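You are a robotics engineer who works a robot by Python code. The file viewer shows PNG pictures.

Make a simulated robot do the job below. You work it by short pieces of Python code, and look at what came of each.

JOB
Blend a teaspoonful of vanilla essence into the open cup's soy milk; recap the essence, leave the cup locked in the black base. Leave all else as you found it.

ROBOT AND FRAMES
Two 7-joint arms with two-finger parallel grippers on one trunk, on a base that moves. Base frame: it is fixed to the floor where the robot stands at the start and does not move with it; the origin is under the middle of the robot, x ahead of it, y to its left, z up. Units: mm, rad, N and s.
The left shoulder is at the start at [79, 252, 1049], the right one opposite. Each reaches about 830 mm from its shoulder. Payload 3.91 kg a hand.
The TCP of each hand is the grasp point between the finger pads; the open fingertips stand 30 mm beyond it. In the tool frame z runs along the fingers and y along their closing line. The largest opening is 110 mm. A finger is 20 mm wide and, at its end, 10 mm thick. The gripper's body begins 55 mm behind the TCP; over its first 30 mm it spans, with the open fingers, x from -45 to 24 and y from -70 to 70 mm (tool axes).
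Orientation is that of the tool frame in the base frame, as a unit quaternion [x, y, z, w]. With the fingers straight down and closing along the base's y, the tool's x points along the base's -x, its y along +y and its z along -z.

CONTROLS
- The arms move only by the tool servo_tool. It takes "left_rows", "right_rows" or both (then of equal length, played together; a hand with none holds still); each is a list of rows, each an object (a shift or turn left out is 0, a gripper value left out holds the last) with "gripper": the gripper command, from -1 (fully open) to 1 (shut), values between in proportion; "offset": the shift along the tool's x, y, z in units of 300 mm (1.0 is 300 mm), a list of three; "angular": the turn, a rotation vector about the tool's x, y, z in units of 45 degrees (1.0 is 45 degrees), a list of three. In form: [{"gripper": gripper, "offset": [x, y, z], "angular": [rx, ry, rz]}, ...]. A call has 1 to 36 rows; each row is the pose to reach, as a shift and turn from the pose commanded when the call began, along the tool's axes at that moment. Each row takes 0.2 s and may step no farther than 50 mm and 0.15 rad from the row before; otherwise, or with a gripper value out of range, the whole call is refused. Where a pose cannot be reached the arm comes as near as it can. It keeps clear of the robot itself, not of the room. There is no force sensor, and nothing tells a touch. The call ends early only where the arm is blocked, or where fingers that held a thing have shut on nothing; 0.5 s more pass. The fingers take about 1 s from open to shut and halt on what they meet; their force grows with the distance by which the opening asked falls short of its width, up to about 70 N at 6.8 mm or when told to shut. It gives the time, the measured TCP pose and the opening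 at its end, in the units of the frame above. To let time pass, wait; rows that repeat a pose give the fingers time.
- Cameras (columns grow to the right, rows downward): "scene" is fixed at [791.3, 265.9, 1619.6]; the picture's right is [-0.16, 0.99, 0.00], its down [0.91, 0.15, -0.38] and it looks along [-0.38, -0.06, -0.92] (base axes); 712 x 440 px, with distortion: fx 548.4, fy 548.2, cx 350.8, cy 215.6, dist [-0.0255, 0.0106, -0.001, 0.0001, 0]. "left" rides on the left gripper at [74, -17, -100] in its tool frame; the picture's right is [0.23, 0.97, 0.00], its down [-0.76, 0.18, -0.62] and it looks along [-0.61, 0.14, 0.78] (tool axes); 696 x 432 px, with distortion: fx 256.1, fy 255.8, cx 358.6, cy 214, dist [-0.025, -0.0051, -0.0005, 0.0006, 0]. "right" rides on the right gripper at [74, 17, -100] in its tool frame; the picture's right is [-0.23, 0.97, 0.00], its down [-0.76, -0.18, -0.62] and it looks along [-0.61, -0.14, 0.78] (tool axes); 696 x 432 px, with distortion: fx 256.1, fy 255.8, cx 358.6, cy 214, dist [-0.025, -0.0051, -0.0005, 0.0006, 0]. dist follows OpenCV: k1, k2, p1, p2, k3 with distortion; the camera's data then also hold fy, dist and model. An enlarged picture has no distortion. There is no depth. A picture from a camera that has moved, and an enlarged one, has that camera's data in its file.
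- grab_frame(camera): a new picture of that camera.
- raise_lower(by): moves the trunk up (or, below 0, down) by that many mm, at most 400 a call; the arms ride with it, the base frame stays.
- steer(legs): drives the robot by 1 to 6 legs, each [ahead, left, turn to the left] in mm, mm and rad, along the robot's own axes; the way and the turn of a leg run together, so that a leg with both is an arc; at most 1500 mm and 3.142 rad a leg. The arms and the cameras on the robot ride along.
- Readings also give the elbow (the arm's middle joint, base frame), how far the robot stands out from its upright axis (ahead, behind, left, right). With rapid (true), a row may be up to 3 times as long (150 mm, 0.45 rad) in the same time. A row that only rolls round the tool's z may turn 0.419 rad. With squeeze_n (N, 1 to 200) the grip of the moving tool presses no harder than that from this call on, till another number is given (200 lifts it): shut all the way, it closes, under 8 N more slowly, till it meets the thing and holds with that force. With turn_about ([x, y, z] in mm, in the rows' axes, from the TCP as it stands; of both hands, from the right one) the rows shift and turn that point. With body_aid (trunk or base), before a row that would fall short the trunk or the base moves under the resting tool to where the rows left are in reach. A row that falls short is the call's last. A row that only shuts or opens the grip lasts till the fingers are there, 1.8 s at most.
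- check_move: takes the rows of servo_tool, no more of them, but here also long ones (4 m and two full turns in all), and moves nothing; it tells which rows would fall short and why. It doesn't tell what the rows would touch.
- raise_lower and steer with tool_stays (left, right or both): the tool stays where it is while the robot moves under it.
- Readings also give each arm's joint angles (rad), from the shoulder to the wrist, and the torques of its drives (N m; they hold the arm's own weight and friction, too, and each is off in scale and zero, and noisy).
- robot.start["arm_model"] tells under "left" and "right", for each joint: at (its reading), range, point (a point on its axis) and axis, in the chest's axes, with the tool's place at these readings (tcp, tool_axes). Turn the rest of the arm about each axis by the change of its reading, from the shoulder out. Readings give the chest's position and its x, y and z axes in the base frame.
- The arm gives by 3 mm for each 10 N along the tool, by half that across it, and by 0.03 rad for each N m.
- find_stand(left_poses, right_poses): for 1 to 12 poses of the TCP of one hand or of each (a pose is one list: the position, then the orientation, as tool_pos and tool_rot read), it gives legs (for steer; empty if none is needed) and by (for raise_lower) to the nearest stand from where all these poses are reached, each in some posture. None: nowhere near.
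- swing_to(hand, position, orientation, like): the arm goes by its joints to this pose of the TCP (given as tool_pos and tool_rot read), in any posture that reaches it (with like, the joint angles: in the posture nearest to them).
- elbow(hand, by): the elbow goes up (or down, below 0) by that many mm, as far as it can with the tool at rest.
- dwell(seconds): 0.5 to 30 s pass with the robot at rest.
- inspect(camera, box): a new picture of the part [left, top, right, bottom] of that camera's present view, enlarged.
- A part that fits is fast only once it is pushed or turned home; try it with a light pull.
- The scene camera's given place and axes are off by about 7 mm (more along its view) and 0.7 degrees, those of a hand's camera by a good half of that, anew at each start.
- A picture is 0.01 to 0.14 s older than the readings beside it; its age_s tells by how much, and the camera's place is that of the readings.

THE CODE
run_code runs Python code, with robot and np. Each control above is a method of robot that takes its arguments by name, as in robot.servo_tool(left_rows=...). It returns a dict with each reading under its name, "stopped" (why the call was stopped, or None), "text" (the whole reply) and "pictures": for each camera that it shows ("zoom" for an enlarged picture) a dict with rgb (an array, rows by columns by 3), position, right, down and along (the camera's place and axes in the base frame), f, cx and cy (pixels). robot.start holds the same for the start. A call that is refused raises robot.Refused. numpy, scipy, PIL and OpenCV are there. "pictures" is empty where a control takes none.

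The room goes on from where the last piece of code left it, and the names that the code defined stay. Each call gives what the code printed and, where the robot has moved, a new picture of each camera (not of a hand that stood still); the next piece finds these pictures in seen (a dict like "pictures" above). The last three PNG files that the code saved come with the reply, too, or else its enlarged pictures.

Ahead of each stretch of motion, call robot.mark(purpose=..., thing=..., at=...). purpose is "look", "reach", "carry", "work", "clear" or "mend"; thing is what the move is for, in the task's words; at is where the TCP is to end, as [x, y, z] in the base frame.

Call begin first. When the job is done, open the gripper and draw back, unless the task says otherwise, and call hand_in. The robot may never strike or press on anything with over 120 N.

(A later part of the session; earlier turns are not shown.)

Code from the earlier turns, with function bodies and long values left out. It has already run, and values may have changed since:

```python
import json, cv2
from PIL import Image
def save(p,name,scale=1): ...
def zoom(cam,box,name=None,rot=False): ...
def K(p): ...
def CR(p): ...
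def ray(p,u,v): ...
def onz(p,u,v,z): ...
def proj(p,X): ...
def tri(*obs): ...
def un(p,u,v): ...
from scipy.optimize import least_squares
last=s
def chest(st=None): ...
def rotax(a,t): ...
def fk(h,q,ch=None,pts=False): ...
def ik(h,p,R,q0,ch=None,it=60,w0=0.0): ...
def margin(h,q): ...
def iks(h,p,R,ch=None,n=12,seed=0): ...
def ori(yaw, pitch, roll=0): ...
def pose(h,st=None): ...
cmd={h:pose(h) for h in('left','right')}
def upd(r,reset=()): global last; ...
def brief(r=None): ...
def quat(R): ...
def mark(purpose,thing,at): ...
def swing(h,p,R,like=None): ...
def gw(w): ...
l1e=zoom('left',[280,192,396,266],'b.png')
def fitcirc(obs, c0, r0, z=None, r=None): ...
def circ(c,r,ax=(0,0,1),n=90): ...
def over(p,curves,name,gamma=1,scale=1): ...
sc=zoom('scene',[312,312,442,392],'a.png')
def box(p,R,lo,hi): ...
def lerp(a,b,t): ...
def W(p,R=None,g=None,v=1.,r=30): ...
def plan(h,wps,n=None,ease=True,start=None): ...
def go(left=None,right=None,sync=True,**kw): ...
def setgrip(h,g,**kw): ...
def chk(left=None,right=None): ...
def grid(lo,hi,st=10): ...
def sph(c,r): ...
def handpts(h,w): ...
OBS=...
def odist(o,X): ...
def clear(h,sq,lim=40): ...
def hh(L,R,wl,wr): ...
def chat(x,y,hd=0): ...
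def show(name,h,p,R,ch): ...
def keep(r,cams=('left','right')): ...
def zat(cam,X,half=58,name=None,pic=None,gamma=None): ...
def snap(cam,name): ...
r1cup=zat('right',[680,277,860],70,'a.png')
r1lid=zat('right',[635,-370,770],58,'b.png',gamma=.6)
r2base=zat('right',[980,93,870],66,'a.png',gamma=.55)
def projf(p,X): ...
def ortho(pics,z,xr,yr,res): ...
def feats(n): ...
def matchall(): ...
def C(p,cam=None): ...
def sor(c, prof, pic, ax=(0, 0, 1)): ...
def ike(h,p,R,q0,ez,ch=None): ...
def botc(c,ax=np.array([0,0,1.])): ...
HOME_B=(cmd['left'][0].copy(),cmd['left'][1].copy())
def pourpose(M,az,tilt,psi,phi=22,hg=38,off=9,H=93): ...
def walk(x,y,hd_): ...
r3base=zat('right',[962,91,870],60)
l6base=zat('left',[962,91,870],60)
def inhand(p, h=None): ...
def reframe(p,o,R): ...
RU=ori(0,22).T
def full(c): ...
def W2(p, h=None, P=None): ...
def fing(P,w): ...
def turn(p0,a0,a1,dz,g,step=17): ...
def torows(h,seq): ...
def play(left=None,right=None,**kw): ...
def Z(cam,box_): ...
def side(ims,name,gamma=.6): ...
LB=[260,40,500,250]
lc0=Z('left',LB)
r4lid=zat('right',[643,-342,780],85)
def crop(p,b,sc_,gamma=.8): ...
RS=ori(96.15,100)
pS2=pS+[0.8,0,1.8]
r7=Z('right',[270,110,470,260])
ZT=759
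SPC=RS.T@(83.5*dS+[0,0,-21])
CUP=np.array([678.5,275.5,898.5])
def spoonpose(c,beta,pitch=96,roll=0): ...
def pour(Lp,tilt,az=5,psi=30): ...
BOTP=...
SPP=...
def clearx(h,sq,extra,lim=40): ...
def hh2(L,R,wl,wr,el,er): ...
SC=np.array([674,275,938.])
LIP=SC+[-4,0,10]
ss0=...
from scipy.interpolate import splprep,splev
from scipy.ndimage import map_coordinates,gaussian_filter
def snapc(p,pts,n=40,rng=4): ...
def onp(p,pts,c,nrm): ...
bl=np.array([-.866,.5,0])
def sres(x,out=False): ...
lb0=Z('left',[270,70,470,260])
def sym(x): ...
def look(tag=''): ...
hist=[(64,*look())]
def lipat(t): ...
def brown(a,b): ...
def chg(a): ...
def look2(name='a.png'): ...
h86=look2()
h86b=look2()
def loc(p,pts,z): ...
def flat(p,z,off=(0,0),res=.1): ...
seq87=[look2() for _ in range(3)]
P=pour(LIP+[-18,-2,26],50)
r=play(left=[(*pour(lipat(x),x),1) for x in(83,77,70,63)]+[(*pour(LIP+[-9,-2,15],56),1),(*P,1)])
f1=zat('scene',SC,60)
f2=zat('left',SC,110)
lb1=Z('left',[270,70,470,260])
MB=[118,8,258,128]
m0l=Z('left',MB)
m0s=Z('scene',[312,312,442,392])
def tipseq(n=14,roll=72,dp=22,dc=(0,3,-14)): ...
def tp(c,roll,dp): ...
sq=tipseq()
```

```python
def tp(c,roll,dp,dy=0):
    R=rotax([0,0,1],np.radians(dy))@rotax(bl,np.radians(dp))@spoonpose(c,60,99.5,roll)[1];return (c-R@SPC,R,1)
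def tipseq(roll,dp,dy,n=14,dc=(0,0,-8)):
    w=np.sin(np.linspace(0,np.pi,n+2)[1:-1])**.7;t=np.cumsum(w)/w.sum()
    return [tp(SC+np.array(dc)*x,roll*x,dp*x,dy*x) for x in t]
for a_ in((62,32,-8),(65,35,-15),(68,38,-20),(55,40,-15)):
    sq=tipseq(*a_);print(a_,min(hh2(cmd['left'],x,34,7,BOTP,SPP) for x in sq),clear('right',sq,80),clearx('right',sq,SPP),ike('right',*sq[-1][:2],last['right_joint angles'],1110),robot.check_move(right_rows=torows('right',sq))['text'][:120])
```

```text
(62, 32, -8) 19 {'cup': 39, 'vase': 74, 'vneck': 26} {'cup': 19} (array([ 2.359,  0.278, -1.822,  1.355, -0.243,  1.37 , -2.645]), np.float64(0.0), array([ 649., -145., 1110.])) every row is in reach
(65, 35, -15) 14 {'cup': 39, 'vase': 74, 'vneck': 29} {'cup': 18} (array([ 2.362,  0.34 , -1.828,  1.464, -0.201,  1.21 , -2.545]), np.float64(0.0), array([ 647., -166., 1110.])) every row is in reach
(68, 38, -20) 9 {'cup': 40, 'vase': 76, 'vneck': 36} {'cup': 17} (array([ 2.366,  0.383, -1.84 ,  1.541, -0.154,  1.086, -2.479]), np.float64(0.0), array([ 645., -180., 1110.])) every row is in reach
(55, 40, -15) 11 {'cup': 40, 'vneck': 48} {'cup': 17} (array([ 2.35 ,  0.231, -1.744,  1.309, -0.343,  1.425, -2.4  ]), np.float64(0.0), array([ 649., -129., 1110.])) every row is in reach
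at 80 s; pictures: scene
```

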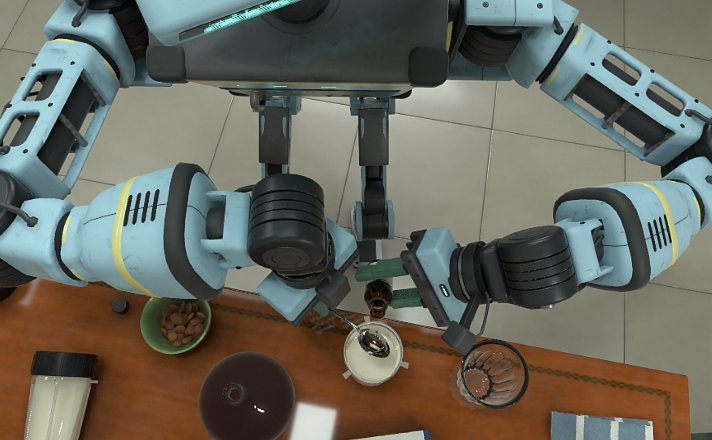

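```python
sq=tipseq(63,32,-8)
mark('work','teaspoonful of vanilla essence into the open cup',sq[-1][0])
r=play(right=sq);brief()
r=upd(robot.dwell(seconds=1.5))
m1l=Z('left',MB);m1s=Z('scene',[312,312,442,392]);side([m1s,m1l],'a.png',.8)
f3=zat('left',SC,110,'b.png',gamma=.7)
```

```text
t 83.2 stopped None base [202.7, 110.8, 0.145] chest [268.5, 117.9, 1060.6]
  left [603.6 277.5 954.3] w 33.3 err [-0.071 -1.095  0.512] [-0.003  0.002 -0.002] 
    q [1.908, 1.033, -1.23, 2.19, 2.035, -0.935, -2.773] tq [12.88, 2.33, 9.91, 0.68, 0.24, 0.65, -0.03] el [398.0, 665.2, 1009.8]
  right [651.1 212.1 983.4] w 6.7 err [2.125 0.576 0.885] [-0.005 -0.003  0.   ] 
    q [1.939, 0.255, -1.168, 1.361, -0.792, 1.576, -2.269] tq [18.6, -1.11, 7.48, 2.28, 0.94, -0.46, 0.1] el [651.5, -138.6, 991.8]
at 85 s; pictures: scene, right, a.png, b.png
```

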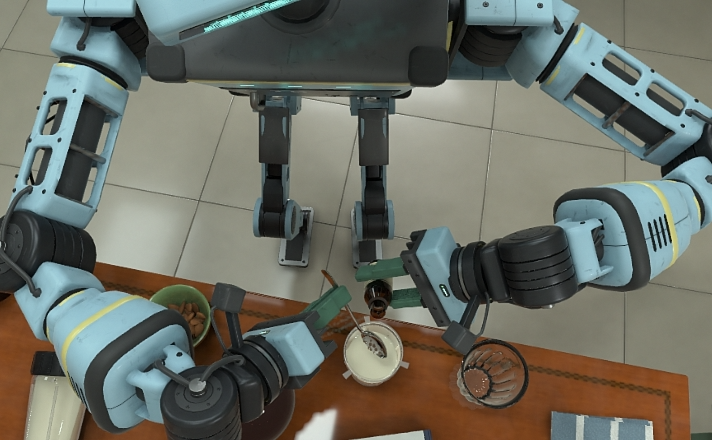

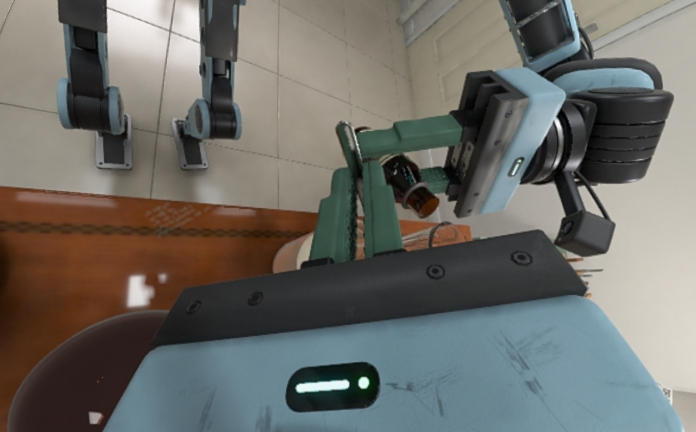

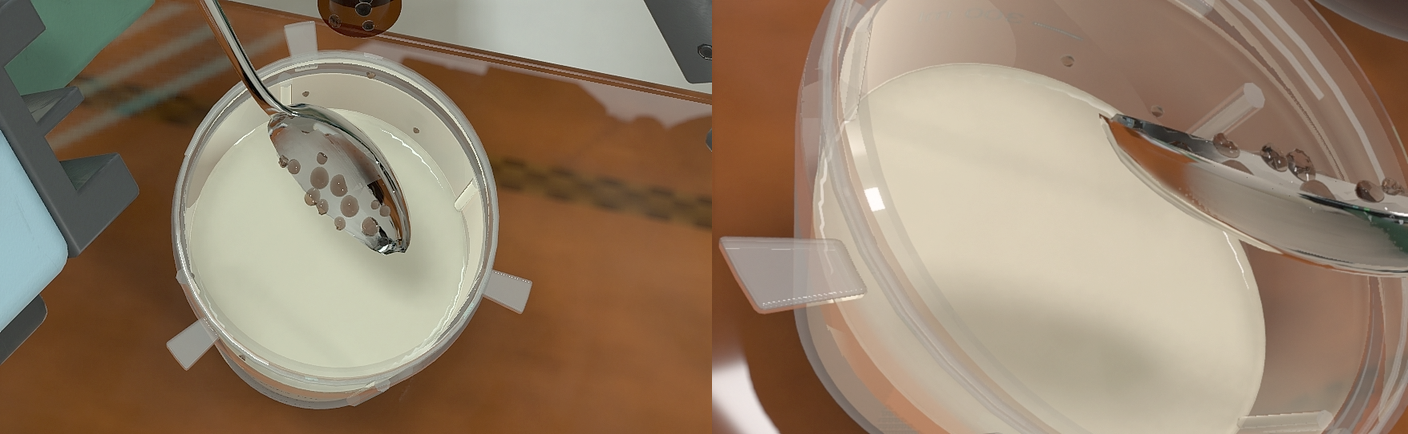

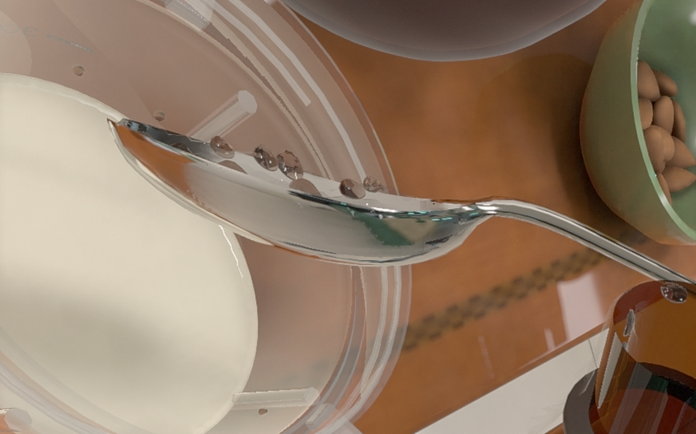

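```python
def edge_z(p,z0,angs,rfun,span=6,c=None):
    # height at which the milk's edge lies on the cup's wall, per azimuth
    im=gaussian_filter(p['rgb'].astype(float).mean(2),.7);out=[]
    for a in angs:
        zs=np.linspace(z0-span,z0+span,241);X=np.c_[c[0]+rfun(zs)*np.cos(a),c[1]+rfun(zs)*np.sin(a),zs];u,v=projf(p,X)
        y=map_coordinates(im,[v,u],order=3);g=np.maximum(-np.gradient(y),0);k=g.argmax();w=np.maximum(g-.5*g[k],0)*(abs(np.arange(241)-k)<40);out.append((w*zs).sum()/w.sum())
    return np.array(out)
mp=[(205,175),(240,135),(300,112),(350,112),(400,131),(440,170),(464,225),(462,275)]
lp=[(u-712,v) for u,v in[(880,84),(930,67),(990,65),(1050,81),(1100,107),(1230,220),(1255,280),(1265,340),(1255,395)]]
mf=fitcirc([(C(sc),mp)],[679,275,840],34,z=840);print(mf)
for z in(835,840,845): print(z,fitcirc([(W2(m0l),lp)],[679,275,840],34,z=z))
def shift_n(pa,pb,pts,n=60,rng=6):
    tck,_=splprep(np.array(pts,float).T,s=0,k=min(3,len(pts)-1));u=np.linspace(0,1,n);X=np.array(splev(u,tck)).T;T=np.array(splev(u,tck,der=1)).T;N=np.c_[T[:,1],-T[:,0]];N/=np.linalg.norm(N,axis=1)[:,None];ts=np.linspace(-rng,rng,161);res=[]
    for p in(pa,pb):
        im=gaussian_filter(p['rgb'].astype(float).mean(2),.8);o=[]
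        for x,nn in zip(X,N):
            Q=x+np.outer(ts,nn);g=np.maximum(-np.gradient(map_coordinates(im,Q[:,::-1].T,order=3)),0);k=g.argmax();w=np.maximum(g-.5*g[k],0)*(abs(np.arange(161)-k)<30)+1e-12;o.append((w*ts).sum()/w.sum())
        res.append(np.array(o))
    return X,N,res[1]-res[0]
def dlevel(pa,pb,pts,cam,c,z0,r0,taper=.045):
    X,N,d=shift_n(pa,pb,pts,30);o=[]
    for x,nn,dd in zip(X,N,d):
        P=onz(cam,*x,z0);e=np.r_[P[:2]-c,0];e/=np.linalg.norm(e);k=(proj(cam,P+[0,0,1]+taper*e)-proj(cam,P))@nn;o.append((dd,k))
    o=np.array(o);return 'px %.2f  px/mm %.2f  dz %.2f'%(np.median(o[:,0]),np.median(o[:,1]),np.median(o[:,0]/o[:,1]))
c2=np.array([679,275.5])
for nm,pts in(('a',[(205,175),(220,153),(240,135)]),('b',[(395,127),(420,147),(440,170)])):
    print('scene',nm,'overflow',dlevel(sc,m0s,pts,C(sc),c2,840,34),'| total',dlevel(sc,m1s,pts,C(sc),c2,840,34))
print('scene c total',dlevel(sc,m1s,[(340,111),(365,116),(390,125)],C(sc),c2,840,34))
for pts in(lp[:5],lp[6:]): print('left spoon',dlevel(m0l,m1l,pts,W2(m0l),c2,840,34))
def reg(a,b,bx): return cv2.phaseCorrelate(*[np.float32(x['rgb'][bx[1]:bx[3],bx[0]:bx[2]].mean(2)) for x in(a,b)],cv2.createHanningWindow((bx[2]-bx[0],bx[3]-bx[1]),cv2.CV_32F))
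print('camera shift',reg(m0l,m1l,[0,215,170,335]),reg(sc,m1s,[470,250,550,330]),reg(sc,m0s,[470,250,550,330]))
```

```text
(array([677.823, 275.459, 840.   ,  35.583]), 0.27)
835 (array([677.077, 273.616, 835.   ,  36.522]), 0.42)
840 (array([676.763, 275.459, 840.   ,  35.609]), 0.41)
845 (array([676.45 , 277.301, 845.   ,  34.697]), 0.4)
scene a overflow px 0.91  px/mm 0.63  dz 1.47 | total px 1.07  px/mm 0.63  dz 1.71
scene b overflow px 1.29  px/mm 0.86  dz 1.53 | total px -5.19  px/mm 0.86  dz -5.90
scene c total px 1.62  px/mm 0.94  dz 1.73
left spoon px 0.66  px/mm 2.55  dz 0.28
left spoon px 0.65  px/mm 2.28  dz 0.29
camera shift ((0.5138106189727267, -0.47090893919421717), 0.9223710990835119) ((0.09530116492047114, 0.0026649624713570574), 1.0314222440123557) ((0.09315855200605938, 0.038768863124808206), 1.0384042423963546)
at 85 s; pictures: none, as the robot has not moved
```

```python
m2s=Z('scene',[312,312,442,392]);m2l=Z('left',MB)
def rad(p,angs,c=(677.8,275.5),z=840,r0=35.6):
    im=gaussian_filter(p['rgb'].astype(float).mean(2),.7);o=[];rs=np.linspace(r0-1.3,r0+1.3,261)
    for a in np.radians(angs):
        ys=[]
        for da in np.radians(np.linspace(-4,4,17)):
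            u,v=projf(p,np.c_[c[0]+rs*np.cos(a+da),c[1]+rs*np.sin(a+da),np.full(261,z)]);ys.append(map_coordinates(im,[v,u],order=1))
        y=np.mean(ys,0);g=np.maximum(-np.gradient(gaussian_filter(y,6)),0);k=g.argmax();w=np.maximum(g-.5*g[k],0)*(abs(np.arange(261)-k)<50)+1e-12;o.append((w*rs).sum()/w.sum())
    return np.array(o)
angs=[95,135,150,165,235,245,255]
ser=[('sc',sc),('ss0',ss0),('h64',hist[0][1]),('h84',hist[-2][1]),('h86',hist[-1][1]),('h86a',h86[0]),('h86b',h86b[0]),('87a',seq87[0][0]),('87c',seq87[2][0]),('f1',f1),('m0s',m0s),('m1s',m1s),('m2s',m2s)]
for n,p in ser: print(n,rad(C(p),angs))
def pol(p,c=(677.8,275.5),z=840):
    a,r_=np.meshgrid(np.radians(np.linspace(275,70,1300)),np.linspace(39,32,105));u,v=projf(p,np.stack([c[0]+r_*np.cos(a),c[1]+r_*np.sin(a),a*0+z],-1))
    x=cv2.remap(np.asarray(p['rgb'],np.uint8),u.astype(np.float32),v.astype(np.float32),cv2.INTER_CUBIC);x=np.clip((x.astype(float)-110)*2.2,0,255).astype(np.uint8);x[52,::8]=(255,0,0);return x
Image.fromarray(np.vstack([pol(C(p)) for n,p in ser if n in('sc','h84','h86a','h86b','87c','f1','m0s','m1s','m2s')])).save('a.png')
```

```text
sc [35.12  35.628 35.565 35.479 34.781 34.653 34.564]
ss0 [34.944 35.673 35.612 35.538 34.852 34.711 34.61 ]
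h64 [34.923 35.695 35.675 35.596 34.841 34.701 34.606]
h84 [34.926 35.658 35.646 35.643 34.843 34.701 34.611]
h86 [34.925 35.656 35.653 35.613 34.84  34.701 34.614]
h86a [35.097 35.789 35.781 35.734 34.895 34.762 34.642]
h86b [35.098 35.788 35.78  35.727 34.896 34.76  34.643]
87a [36.405 36.58  35.899 35.818 35.794 35.695 35.603]
87c [36.451 36.645 35.957 36.598 35.8   35.668 35.538]
f1 [36.5   36.7   36.085 36.657 35.849 35.735 35.584]
m0s [35.129 35.955 35.917 35.875 35.026 34.879 34.774]
m1s [35.349 36.023 35.974 35.899 35.06  34.911 34.821]
m2s [35.344 36.019 35.974 35.899 35.061 34.91  34.82 ]
at 85 s; pictures: a.png
```

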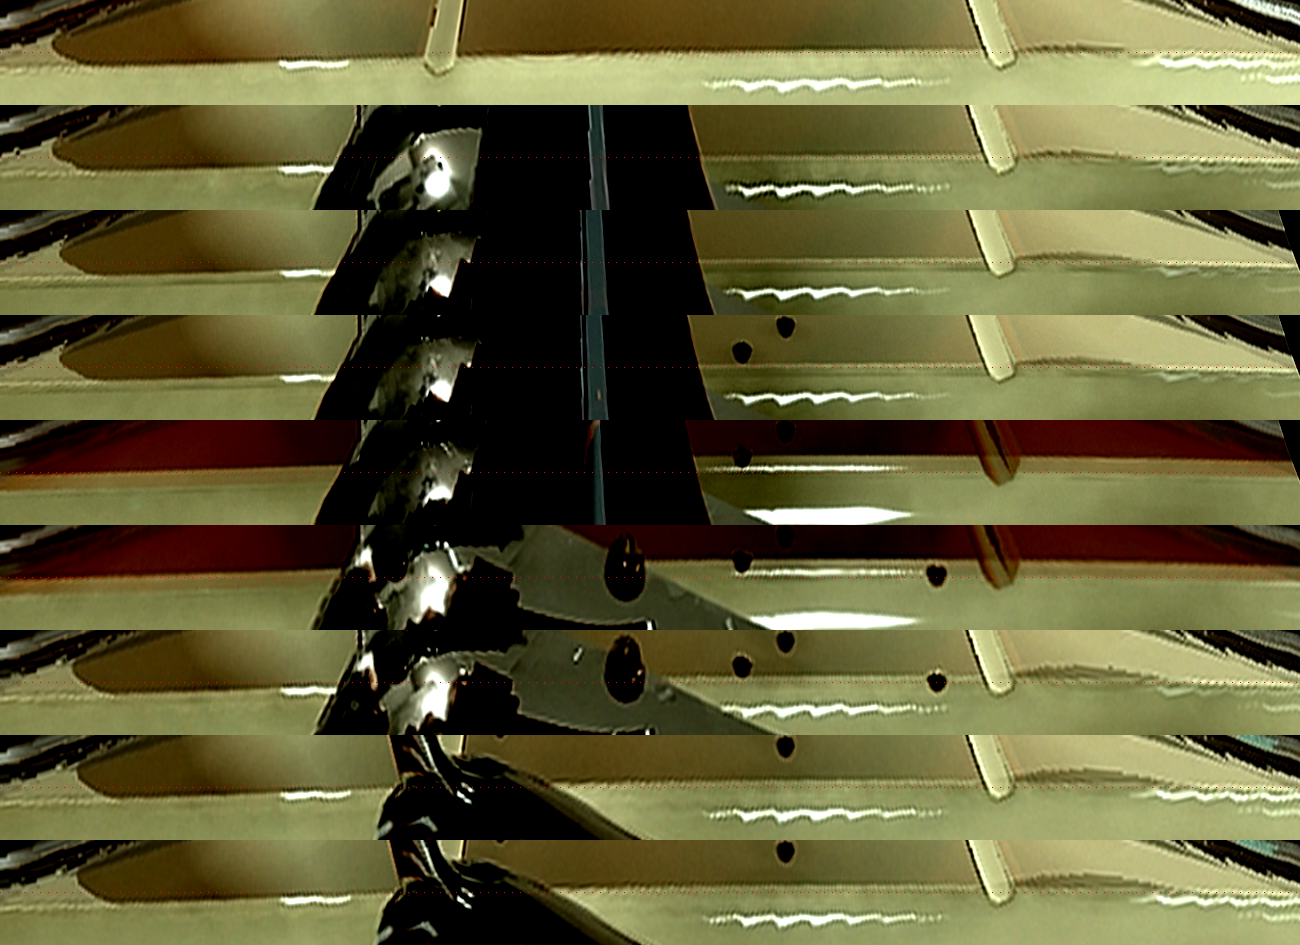

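```python
PARK=np.array([645,138,ZT]);RP=ori(-20,22);pP=np.r_[PARK[:2],HOME_B[0][2]-.5]-11.3*np.array([np.cos(np.radians(-20)),np.sin(np.radians(-20)),0])
wR=[W(*spoonpose(SC+[2,-4,18],56,99.5),v=.9,r=40),W([600,-30,1020],ori(205,99.5),r=200),W([620,-420,970],ori(135,99.5),r=200),W(pS2+[0,10,60],RS,v=.9,r=40),W(pS2+[0,0,1.2],v=.25)]
wL=[W(*pour(LIP+[5,-5,85],18),v=.4,r=60),W([665,175,965],ori(-28,22),v=.45,r=60),W(pP+[0,0,70],RP,v=.6,r=40),W(pP,v=.3)]
sr=plan('right',wR);sl=plan('left',wL);print(len(sr),len(sl))
n=36;sr=plan('right',wR,n);sl=[(*cmd['left'],1)]*(len(sr)-len(sl))+sl;print(len(sr))
print([hh2(a,b,34,7,BOTP,SPP) for a,b in zip(sl,sr)],clear('left',sl),clearx('left',sl,BOTP),clear('right',sr),clearx('right',sr,SPP))
idx=np.unique(np.linspace(0,len(sr)-1,36).round().astype(int))
t=robot.check_move(left_rows=torows('left',[sl[i] for i in idx]),right_rows=torows('right',[sr[i] for i in idx]))['text'];print(t)
```

```text
37 29
37
[20, 19, 19, 20, 21, 23, 24, 25, 25, 24, 22, 41, 78, 117, 162, 211, 252, 289, 325, 359, 387, 414, 440, 460, 475, 489, 503, 513, 528, 549, 572, 585, 590, 592, 594, 596, 597] {'cup': 21, 'vase': 24, 'table': 22} {'cup': 27, 'vase': 21, 'table': 1} {'vneck': 30, 'table': 3} {'cup': 20, 'table': 3}
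every row is in reach
at 85 s; pictures: scene
```

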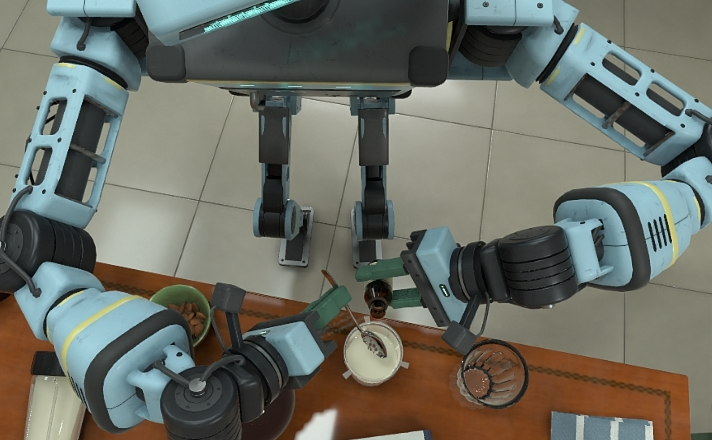

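```python
wR[0]['v']=1.;wR[-1]['p']=pS2+[0,0,.8];sr=plan('right',wR,36);sl=plan('left',wL);sl=[(*cmd['left'],1)]*(len(sr)-len(sl))+sl;print(len(sr),min(hh2(a,b,34,7,BOTP,SPP) for a,b in zip(sl,sr)))
mark('carry','teaspoon back to its place, vanilla essence onto the table',pS2)
r=play(left=sl,right=sr);brief()
r9=Z('right',[270,110,470,260]);side([r7,r9],'a.png',.7)
lc5=Z('left',LB);Image.fromarray(np.hstack([crop(x,[200,170,420,430],3,.5) for x in(lc0,lc5)])).save('b.png')
```

```text
36 19
t 92.3 stopped None base [202.7, 110.8, 0.145] chest [267.4, 117.9, 1060.1]
  left [634.  142.3 800.9] w 33.3 err [-0.381  0.435  0.029] [-0.    -0.002 -0.007] 
    q [1.532, 0.408, -1.681, 2.26, -0.255, -1.401, -1.742] tq [10.26, 0.48, 6.48, 3.93, -0.26, 0.19, -0.06] el [487.2, 508.5, 862.9]
  right [ 636.1 -615.5  791.3] w 6.7 err [-0.611  0.459 -0.2  ] [-0.004 -0.002 -0.001] 
    q [2.058, 1.698, -1.728, 1.25, -1.649, 1.274, -1.946] tq [4.0, 1.97, 6.26, 0.64, -0.02, 0.01, 0.06] el [359.3, -463.3, 1044.2]
at 92 s; pictures: scene, right, left, a.png, b.png
```

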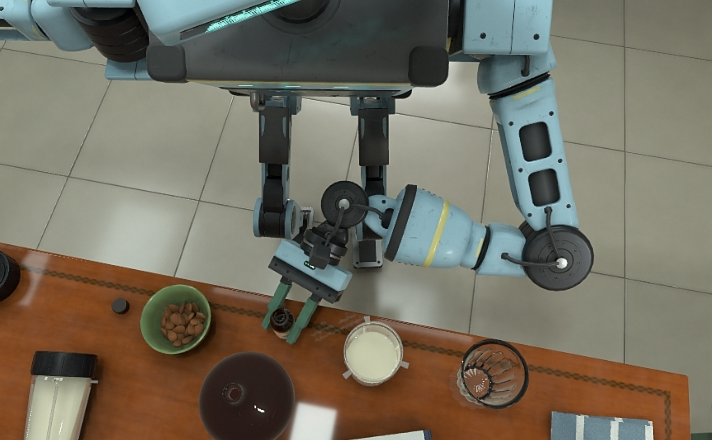

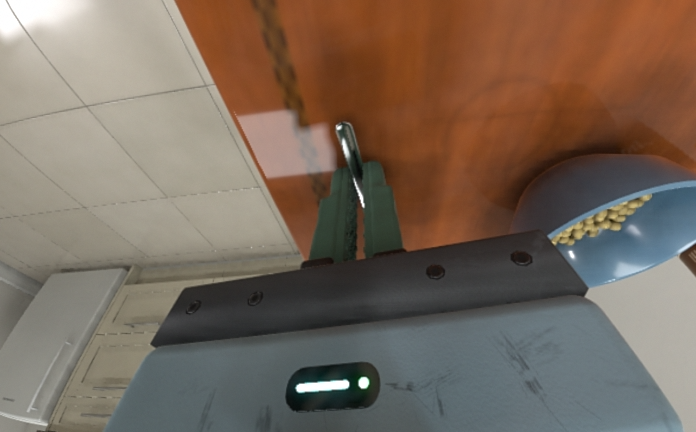

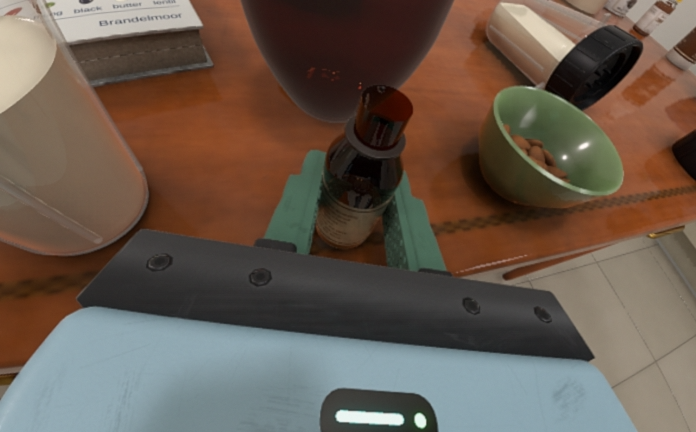

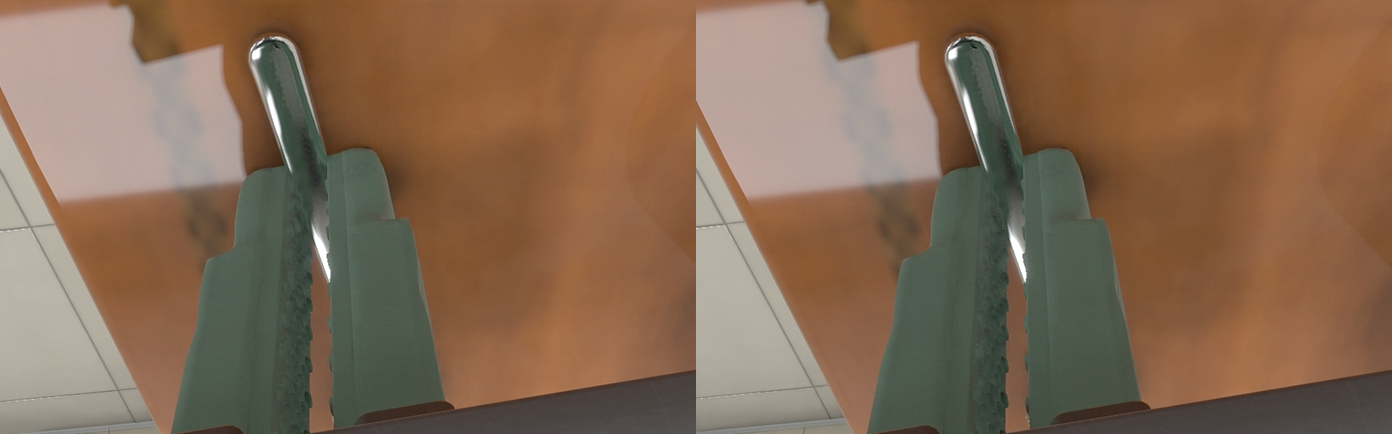

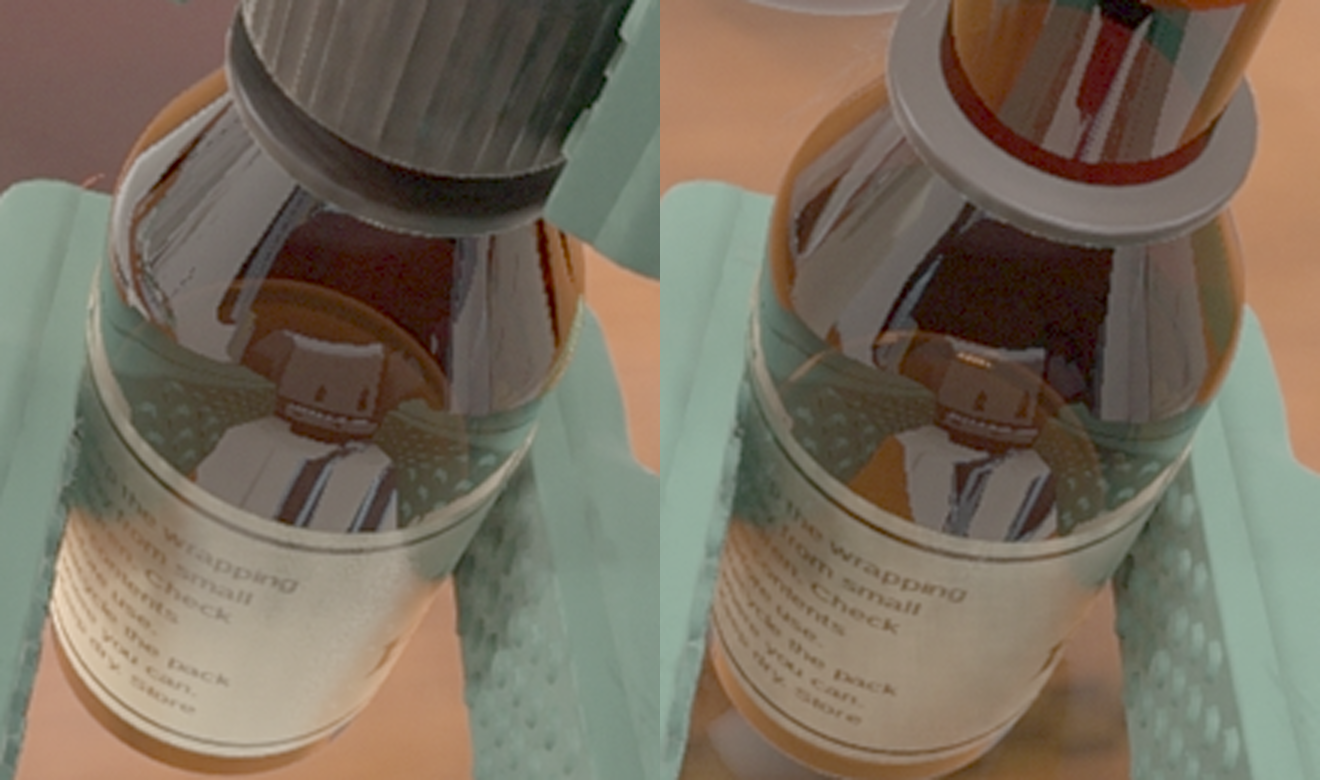

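```python
def lev(p,pts,cx):
    pu=reframe(inhand(p),np.zeros(3),RU);f=least_squares(lambda x:[np.linalg.norm(onz(pu,200+u/3,170+v/3,x[0])[:2]-[cx,0])-x[1] for u,v in pts],[0,15]);return f.x,np.sqrt(np.mean(f.fun**2))
def levr(p,pts,cx,r_):
    pu=reframe(inhand(p),np.zeros(3),RU);return least_squares(lambda x:[np.linalg.norm(onz(pu,200+u/3,170+v/3,x[0])[:2]-[cx,0])-r_ for u,v in pts],[-5]).x
pa=[(180,303),(230,283),(290,280),(350,298),(410,340),(445,390),(468,460)];pb=[(u-660,v) for u,v in[(790,382),(830,349),(905,331),(970,343),(1030,378),(1080,435),(1102,500)]]
print(lev(lc0,pa,11.3),lev(lc5,pb,10.8),levr(lc0,pa,11.3,15),levr(lc5,pb,10.8,15))
L7=full('left');l7c=Z('left',[0,0,260,280]);cc=W2(l7c)
def cupc(c,prof=((0,31),(5,33.5),(40,35.3),(81,37),(124,39),(139.5,38.5))): return [circ([c[0],c[1],ZT+h],r) for h,r in prof]
over(C(r1cup),cupc(CUP),'a.png');over(C(l1e),cupc(CUP),'b.png')
over(C(r4lid),[circ([643,-342,z],41.5) for z in(ZT,801)],'c.png',.55)
for a_,b_ in(((300,24),(398,327)),((528,297),(172,131)),((176,358),(462,84))):
    X=tri((C(sc),*a_),(C(l1e),*b_))[0];d=onz(C(sc),*a_,882)-CUP;print('tab',X,np.hypot(*d[:2]),np.degrees(np.arctan2(d[1],d[0])))
```

```text
(array([-3.705, 15.476]), np.float64(0.28553557950011454)) (array([-10.951,  15.477]), np.float64(0.22153405321907613)) [-3.037] [-10.205]
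tab [631.476 259.767 883.465] 49.38132873493952 -162.5856090078919
tab [687.134 323.099 882.041] 49.662596058203846 79.87164400834514
tab [714.492 241.854 883.26 ] 48.125121051102234 -40.90532556304835
at 92 s; pictures: a.png, b.png, c.png
```

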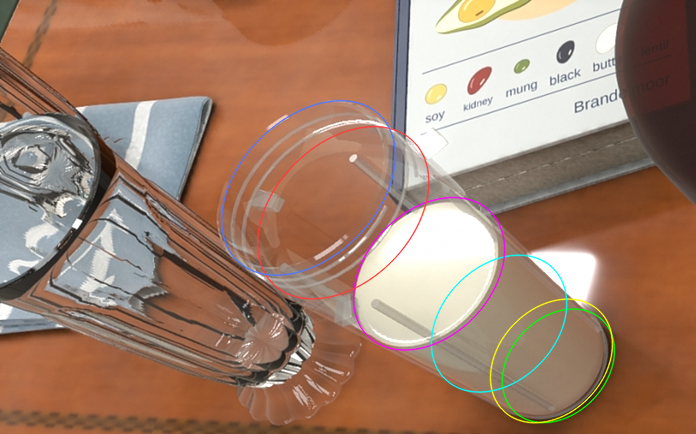

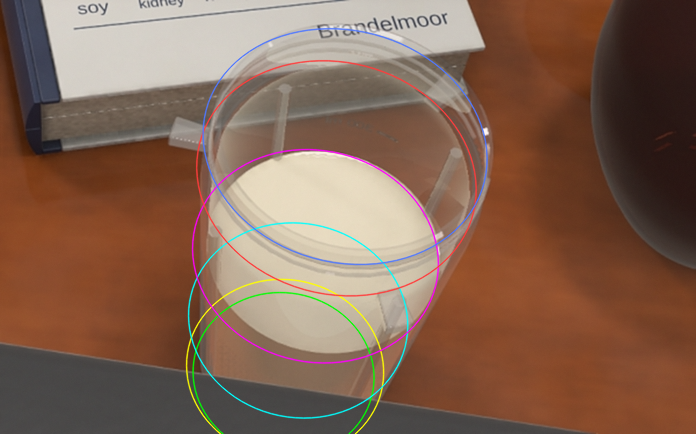

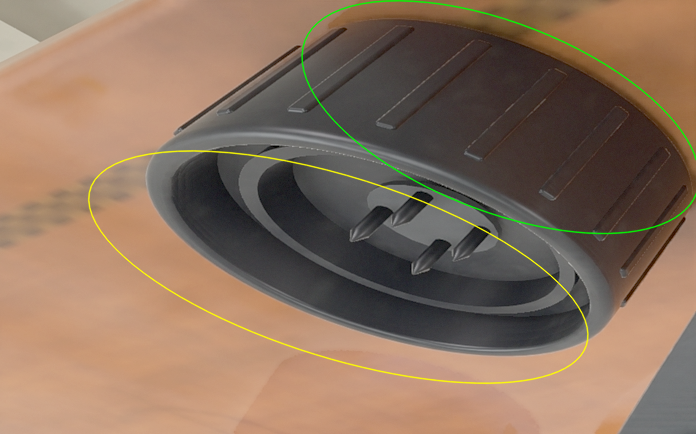

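```python
lf=fitcirc([(C(r1lid),[(290,14),(380,33),(445,90),(467,155),(445,225),(385,272),(310,285),(220,262),(152,202),(132,125),(160,60),(220,24)]),(C(r4lid),[(146,178),(165,143),(230,126),(330,134),(450,170),(560,230),(612,295),(590,343),(510,356),(400,337),(280,292),(185,235)])],[643,-345,792],42);print('lid',lf)
print('lid foot',fitcirc([(C(r4lid),[(350,24),(420,19),(500,37),(580,75),(650,125)]),(C(r1lid),[(95,185),(105,235),(140,280),(200,312),(265,321)])],[643,-345,759],42))
bfit=fitcirc([(C(r2base),[(360,71),(280,90),(210,142),(168,215),(156,275),(260,410),(330,421),(420,392),(490,330),(525,250),(518,175),(480,115),(420,79)]),(C(r3base),[(370,4),(290,22),(210,70),(163,140),(151,200),(180,275),(250,318),(330,328),(420,305),(500,248),(545,170),(540,90),(490,37),(430,11)]),(C(l6base),[(310,8),(390,20),(470,62),(545,135),(580,220),(555,295),(490,314),(410,297),(330,250),(255,170),(220,85),(245,28)])],[962,91,898],53);print('base',bfit)
BASE=bfit[0][:3]
def azr(p,u,v,z=None):
    d=onz(C(p),u,v,BASE[2]+1 if z is None else z)-BASE;return round(float(np.degrees(np.arctan2(d[1],d[0]))%360),1),round(float(np.hypot(*d[:2])),1)
print('r2',[azr(r2base,*x) for x in[(204,187),(228,152),(476,149),(498,181),(292,397),(336,397)]])
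print('r3',[azr(r3base,*x) for x in[(207,106),(238,74),(499,77),(519,115),(287,306),(333,308)]])
print('l6',[azr(l6base,*x) for x in[(507,121),(533,155)]])
for nm,ob in(('plunger end top',((C(r2base),274,123),(C(r3base),285,55))),('plunger end low',((C(r2base),279,131),(C(r3base),285,67))),('groove end low',((C(r2base),284,139),(C(r3base),287,81))),('strip low',((C(r2base),266,232),(C(r3base),236,198))),('hub',((C(r2base),374,295),(C(r3base),349,261))),('plunger start',((C(r2base),484,151),(C(r3base),506,90),(C(l6base),506,127)))):
    X,e=tri(*ob);d=X-BASE;print(nm,round(np.degrees(np.arctan2(d[1],d[0]))%360,1),round(np.hypot(*d[:2]),1),X[2].round(1),e)
```

```text
lid (array([ 646.008, -347.127,  790.952,   41.847]), 0.55)
lid foot (array([ 643.662, -344.929,  760.932,   39.835]), 0.27)
base (array([963.308,  91.255, 895.373,  52.555]), 0.64)
r2 [(69.8, 43.9), (53.8, 44.4), (306.3, 45.7), (291.5, 47.5), (174.3, 46.6), (189.5, 46.5)]
r3 [(70.9, 44.5), (54.3, 44.2), (309.2, 44.9), (291.2, 45.3), (174.0, 47.8), (188.5, 47.5)]
l6 [(307.5, 41.6), (290.7, 42.4)]
plunger end top 33.9 46.4 891.1 [0.0, 0.0]
plunger end low 34.1 46.3 887.2 [0.1, 0.1]
groove end low 34.1 46.0 883.0 [0.1, 0.1]
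strip low 61.5 44.9 856.1 [0.1, 0.1]
hub 74.6 0.1 858.5 [0.1, 0.1]
plunger start 308.3 47.5 891.4 [0.5, 0.5, 0.2]
at 92 s; pictures: none, as the robot has not moved
```

```python
LID=np.array([645.5,-346.5,791.5]);OBS['lid']=('c',*LID[:2],43,792);OBS['bottle']=('c',*PARK[:2],17,851);OBS['cup']=('c',*CUP[:2],37,899);OBS['base']=('c',*BASE[:2],54,897)
RC=ori(-35,0);pC=np.r_[CUP[:2],818.]+3*RC[:,2]
d20=ori(-20,0)[:,2]
wL=[W(pP-60*d20+[0,0,12],g=gw(56),v=.5,r=25),W(pC-100*RC[:,2]+[0,0,4],RC,-1,v=.7,r=35),W(pC,v=.45)]
RLID=ori(150,90)
wR=[W(pS2+[0,10,70],g=gw(30),v=.6,r=40),W(LID+[0,0,75],RLID,-1,v=.9)]
sl=plan('left',wL,start=(*cmd['left'],gw(56)));sr=plan('right',wR,len(sl),start=(*cmd['right'],gw(26)))
print(len(sl),len(sr),clear('left',sl),clear('right',sr))
t=robot.check_move(left_rows=torows('left',sl),right_rows=torows('right',sr))['text'];print(t)
if t.startswith('every'):
    mark('clear','teaspoon and vanilla essence',pS2)
    r=play(left=[(*cmd['left'],gw(56))],right=[(*cmd['right'],gw(26))]);brief()
    lc6=Z('left',LB);r10=Z('right',[270,110,470,260]);side([lc6,r10],'a.png',.6)
```

```text
14 14 {'cup': 2, 'glass1': 20, 'vase': 38, 'book': 31, 'table': 15, 'bottle': 11} {'table': 13}
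every row is in reach
t 92.9 stopped None base [202.7, 110.8, 0.145] chest [267.9, 118.4, 1059.4]
  left [635.5 141.6 799.8] w 56.3 err [ 1.119 -0.265 -1.071] [-0.001 -0.001  0.004] 
    q [1.525, 0.405, -1.682, 2.257, -0.264, -1.412, -1.737] tq [12.02, 0.05, 8.01, 4.28, -0.73, 0.11, -0.02] el [488.3, 508.0, 862.0]
  right [ 636.8 -614.9  791.4] w 25.7 err [ 0.089  1.059 -0.1  ] [-0.004 -0.002 -0.001] 
    q [2.058, 1.7, -1.726, 1.253, -1.651, 1.274, -1.944] tq [3.42, 1.89, 6.09, -0.38, -0.12, -0.02, 0.04] el [357.2, -461.7, 1045.1]
at 93 s; pictures: scene, right, left, a.png
```

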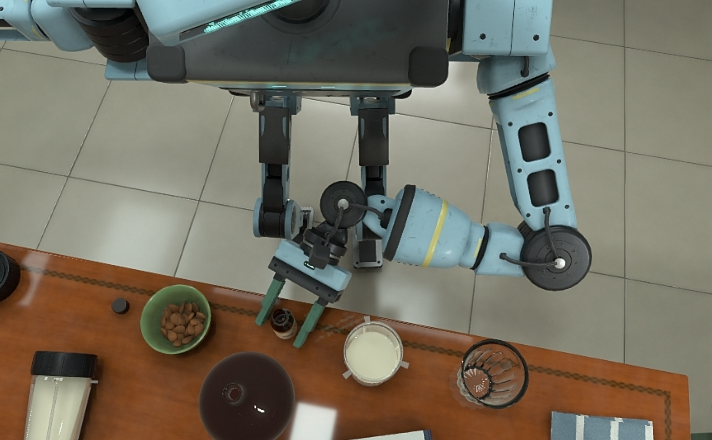

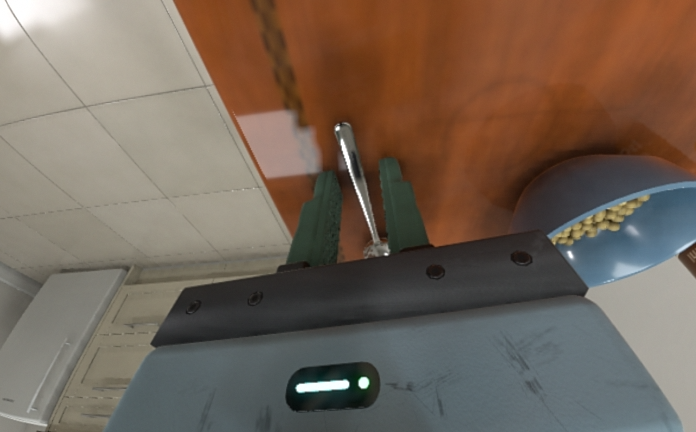

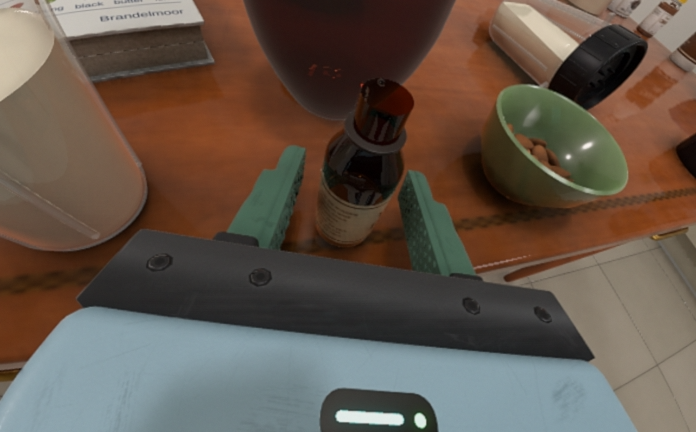

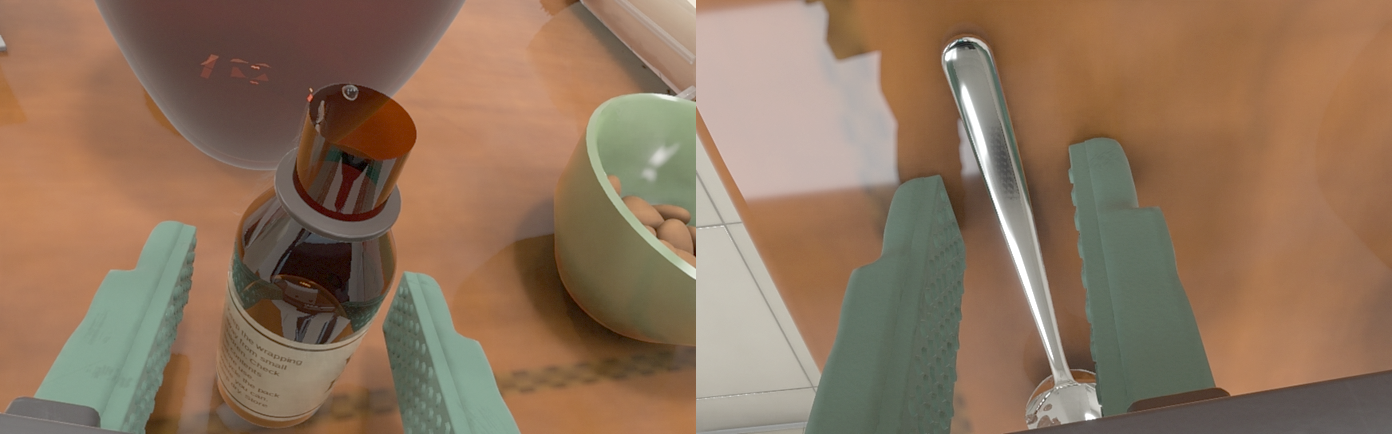

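```python
wL=[W(pP-62*d20+[0,0,12],g=gw(56),v=.5,r=25),W([555,275,824],ori(-30,5),-1,v=.8,r=60),W(pC-92*RC[:,2]+[0,0,3],RC,-1,v=.7,r=25),W(pC,v=.45)]
sl=plan('left',wL);sr=plan('right',wR,len(sl));c=clear('left',plan('left',wL,60));print(len(sl),c)
t=robot.check_move(left_rows=torows('left',sl),right_rows=torows('right',sr))['text'];print(t)
if t.startswith('every') and min(c.values())>=9:
    mark('reach','open cup and blade lid',pC)
    r=play(left=sl,right=sr);brief()
    L8=full('left');R8=full('right')
    over(W2(L8),cupc(CUP,((0,30),(59,34.5),(81,36),(124,38.5),(139.5,38.5))),'a.png',.8,1.5)
    r8lid=zat('right',LID,110,pic=R8);over(W2(r8lid),[circ(LID,42),circ(LID-[0,0,32],42)],'b.png',.55)
```

```text
14 {'cup': 15, 'glass1': 20, 'vase': 30, 'book': 31, 'table': 15, 'bottle': 11}
left hand would fall short: row 5, 6, 7 (row 5: joint 4 at its end (1 is at the shoulder); short by 22.0 mm and 0.07 rad; another posture of the arm reaches the last pose; with body_aid the robot looks for a place from which the rows are in reach)
at 93 s; pictures: scene
```

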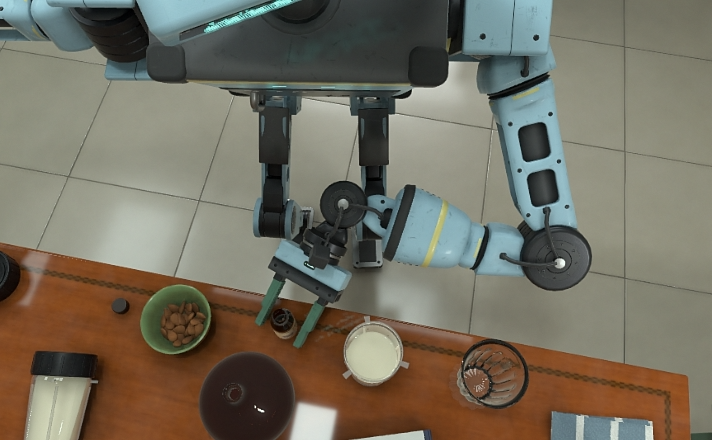

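```python
wL=[W(pP-58*d20+[0,0,0],ori(-20,12),g=gw(56),v=.5,r=25),W([562,280,803],ori(-30,0),gw(100),v=.8,r=60),W(pC-90*RC[:,2]+[0,0,-3],RC,-1,v=.7,r=25),W(pC,v=.45)]
sl=plan('left',wL);sr=plan('right',wR,len(sl));c=clear('left',plan('left',wL,60));print(len(sl),c)
t=robot.check_move(left_rows=torows('left',sl),right_rows=torows('right',sr))['text'];print(t)
if t.startswith('every') and min(c.values())>=9:
    mark('reach','open cup and blade lid',pC)
    r=play(left=sl,right=sr);brief()
    L8=full('left');R8=full('right')
    over(W2(L8),cupc(CUP,((0,30),(59,34.5),(81,36),(124,38.5),(139.5,38.5))),'a.png',.8,1.5)
    r8lid=zat('right',LID,110,pic=R8);over(W2(r8lid),[circ(LID,42),circ(LID-[0,0,32],42)],'b.png',.55)
```

```text
14 {'cup': 15, 'glass1': 20, 'vase': 30, 'book': 31, 'table': 13, 'bottle': 11}
every row is in reach
t 96.2 stopped None base [202.7, 110.8, 0.145] chest [267.8, 118.1, 1059.4]
  left [681.2 273.2 818.2] w 109.0 err [ 0.243 -0.579  0.2  ] [0.003 0.006 0.   ] 
    q [1.681, 0.913, -1.836, 2.14, -1.052, -0.695, -1.021] tq [12.17, 2.92, 8.78, 3.94, -0.53, -0.3, 0.03] el [407.3, 641.5, 938.6]
  right [ 646.8 -346.6  864.9] w 109.7 err [ 1.3 -0.1 -1.6] [ 0.003 -0.005 -0.005] 
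    q [2.143, 1.693, -1.546, 2.025, -1.56, 1.587, -2.136] tq [6.13, 0.4, 7.71, 0.27, 0.09, -0.22, 0.01] el [361.0, -459.7, 1050.9]
at 96 s; pictures: scene, right, left, a.png, b.png
```

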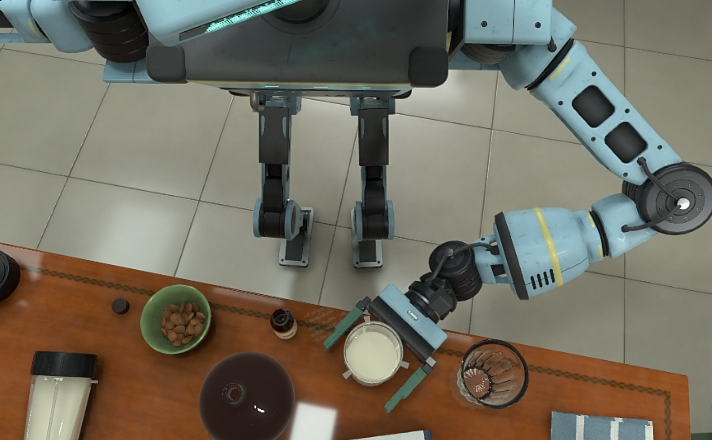

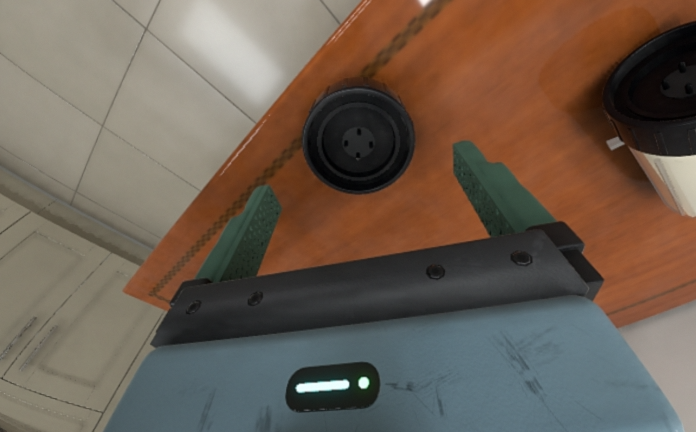

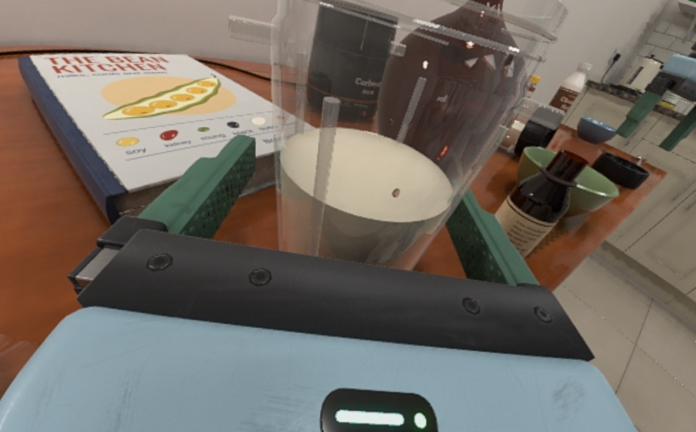

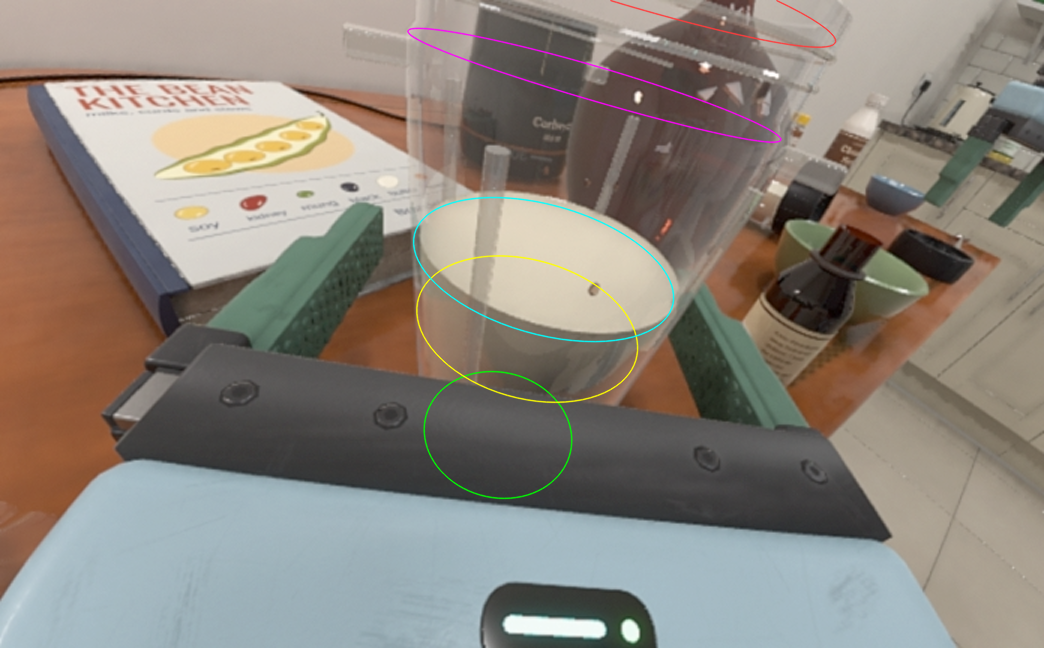

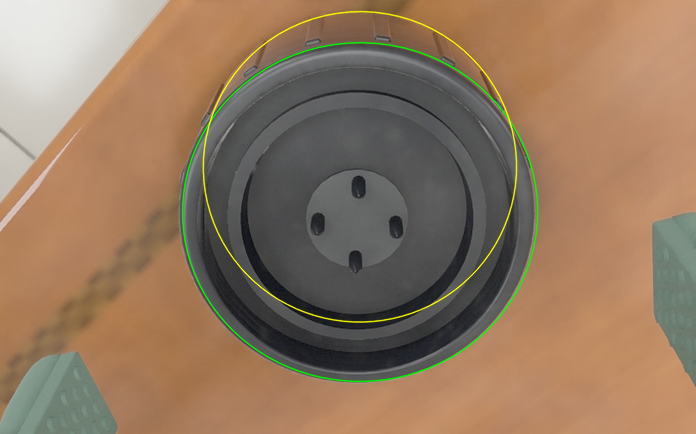

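```python
pLID=LID+[0,0,5]
mark('reach','blade lid and open cup',pLID)
r=go(right=[W(pLID,v=.5)],left=[W(pC,g=gw(84))])
r=play(left=[(*cmd['left'],1)],right=[(*cmd['right'],1)],squeeze_n=70);brief()
rl0=Z('right',[230,100,490,262]);over(inhand(rl0),[circ([0,0,5],42)],'a.png',.55)
OBS.pop('lid')
LIDP=np.vstack([circ([0,0,z],r_,n=20) for z,r_ in((5,43),(38,43),(50,25))])
ABOVE=np.r_[CUP[:2],898.5+37.5+22]
wR=[W(pLID+[0,0,110],v=.7,r=70),W([620,-120,1030],ori(195,90),r=150),W([630,130,1040],ori(240,90),r=100),W(ABOVE+[0,0,45],ori(258,90),v=.8,r=35),W(ABOVE,v=.4)]
sr=plan('right',wR);print(len(sr),clear('right',sr),clearx('right',sr,LIDP))
t=robot.check_move(right_rows=torows('right',sr))['text'];print(t)
if t.startswith('every') and 78<last['right_gripper_width']<90:
    mark('carry','blade lid',ABOVE)
    r=play(right=sr);brief()
    rl1=Z('right',[230,100,490,262]);side([rl0,rl1],'b.png',.55)
    ll1=Z('left',[200,0,600,150]);over(ll1,[],'c.png',.7,2)
```

```text
t 98.6 stopped None base [202.7, 110.8, 0.145] chest [267.8, 118.1, 1059.4]
  left [681.2 272.9 818.2] w 68.6 err [ 0.243 -0.879  0.2  ] [0.005 0.003 0.   ] 
    q [1.682, 0.913, -1.836, 2.14, -1.049, -0.695, -1.026] tq [12.2, 2.75, 8.53, 3.55, -0.41, -0.41, 0.08] el [408.7, 643.0, 938.6]
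  right [ 644.6 -347.5  796.1] w 83.2 err [-0.9 -1.  -0.4] [ 0.002 -0.001 -0.007] 
    q [2.014, 1.677, -1.642, 2.005, -1.644, 1.375, -2.131] tq [5.86, 2.41, 7.87, 0.83, 0.0, -0.16, 0.08] el [362.9, -459.3, 1048.6]
24 {'cup': 29, 'table': 23} {'cup': 9, 'table': 3}
every row is in reach
t 103.8 stopped None base [202.7, 110.8, 0.145] chest [268.1, 118.1, 1059.0]
  left [681.4 272.9 818.2] w 68.6 err [ 0.443 -0.879  0.2  ] [ 0.005  0.003 -0.002] 
    q [1.682, 0.913, -1.836, 2.14, -1.051, -0.695, -1.025] tq [12.05, 3.12, 8.55, 3.46, -0.52, -0.42, 0.05] el [408.8, 640.5, 937.5]
  right [680.1 276.3 958. ] w 83.2 err [1.6 0.8 0. ] [ 0.001 -0.002  0.001] 
    q [2.347, -0.072, -1.52, 1.281, -1.393, 1.66, -2.99] tq [17.73, 2.24, 7.65, -0.49, -0.01, -0.11, 0.03] el [632.1, -27.8, 1114.8]
at 104 s; pictures: scene, right, left, a.png, b.png, c.png
```

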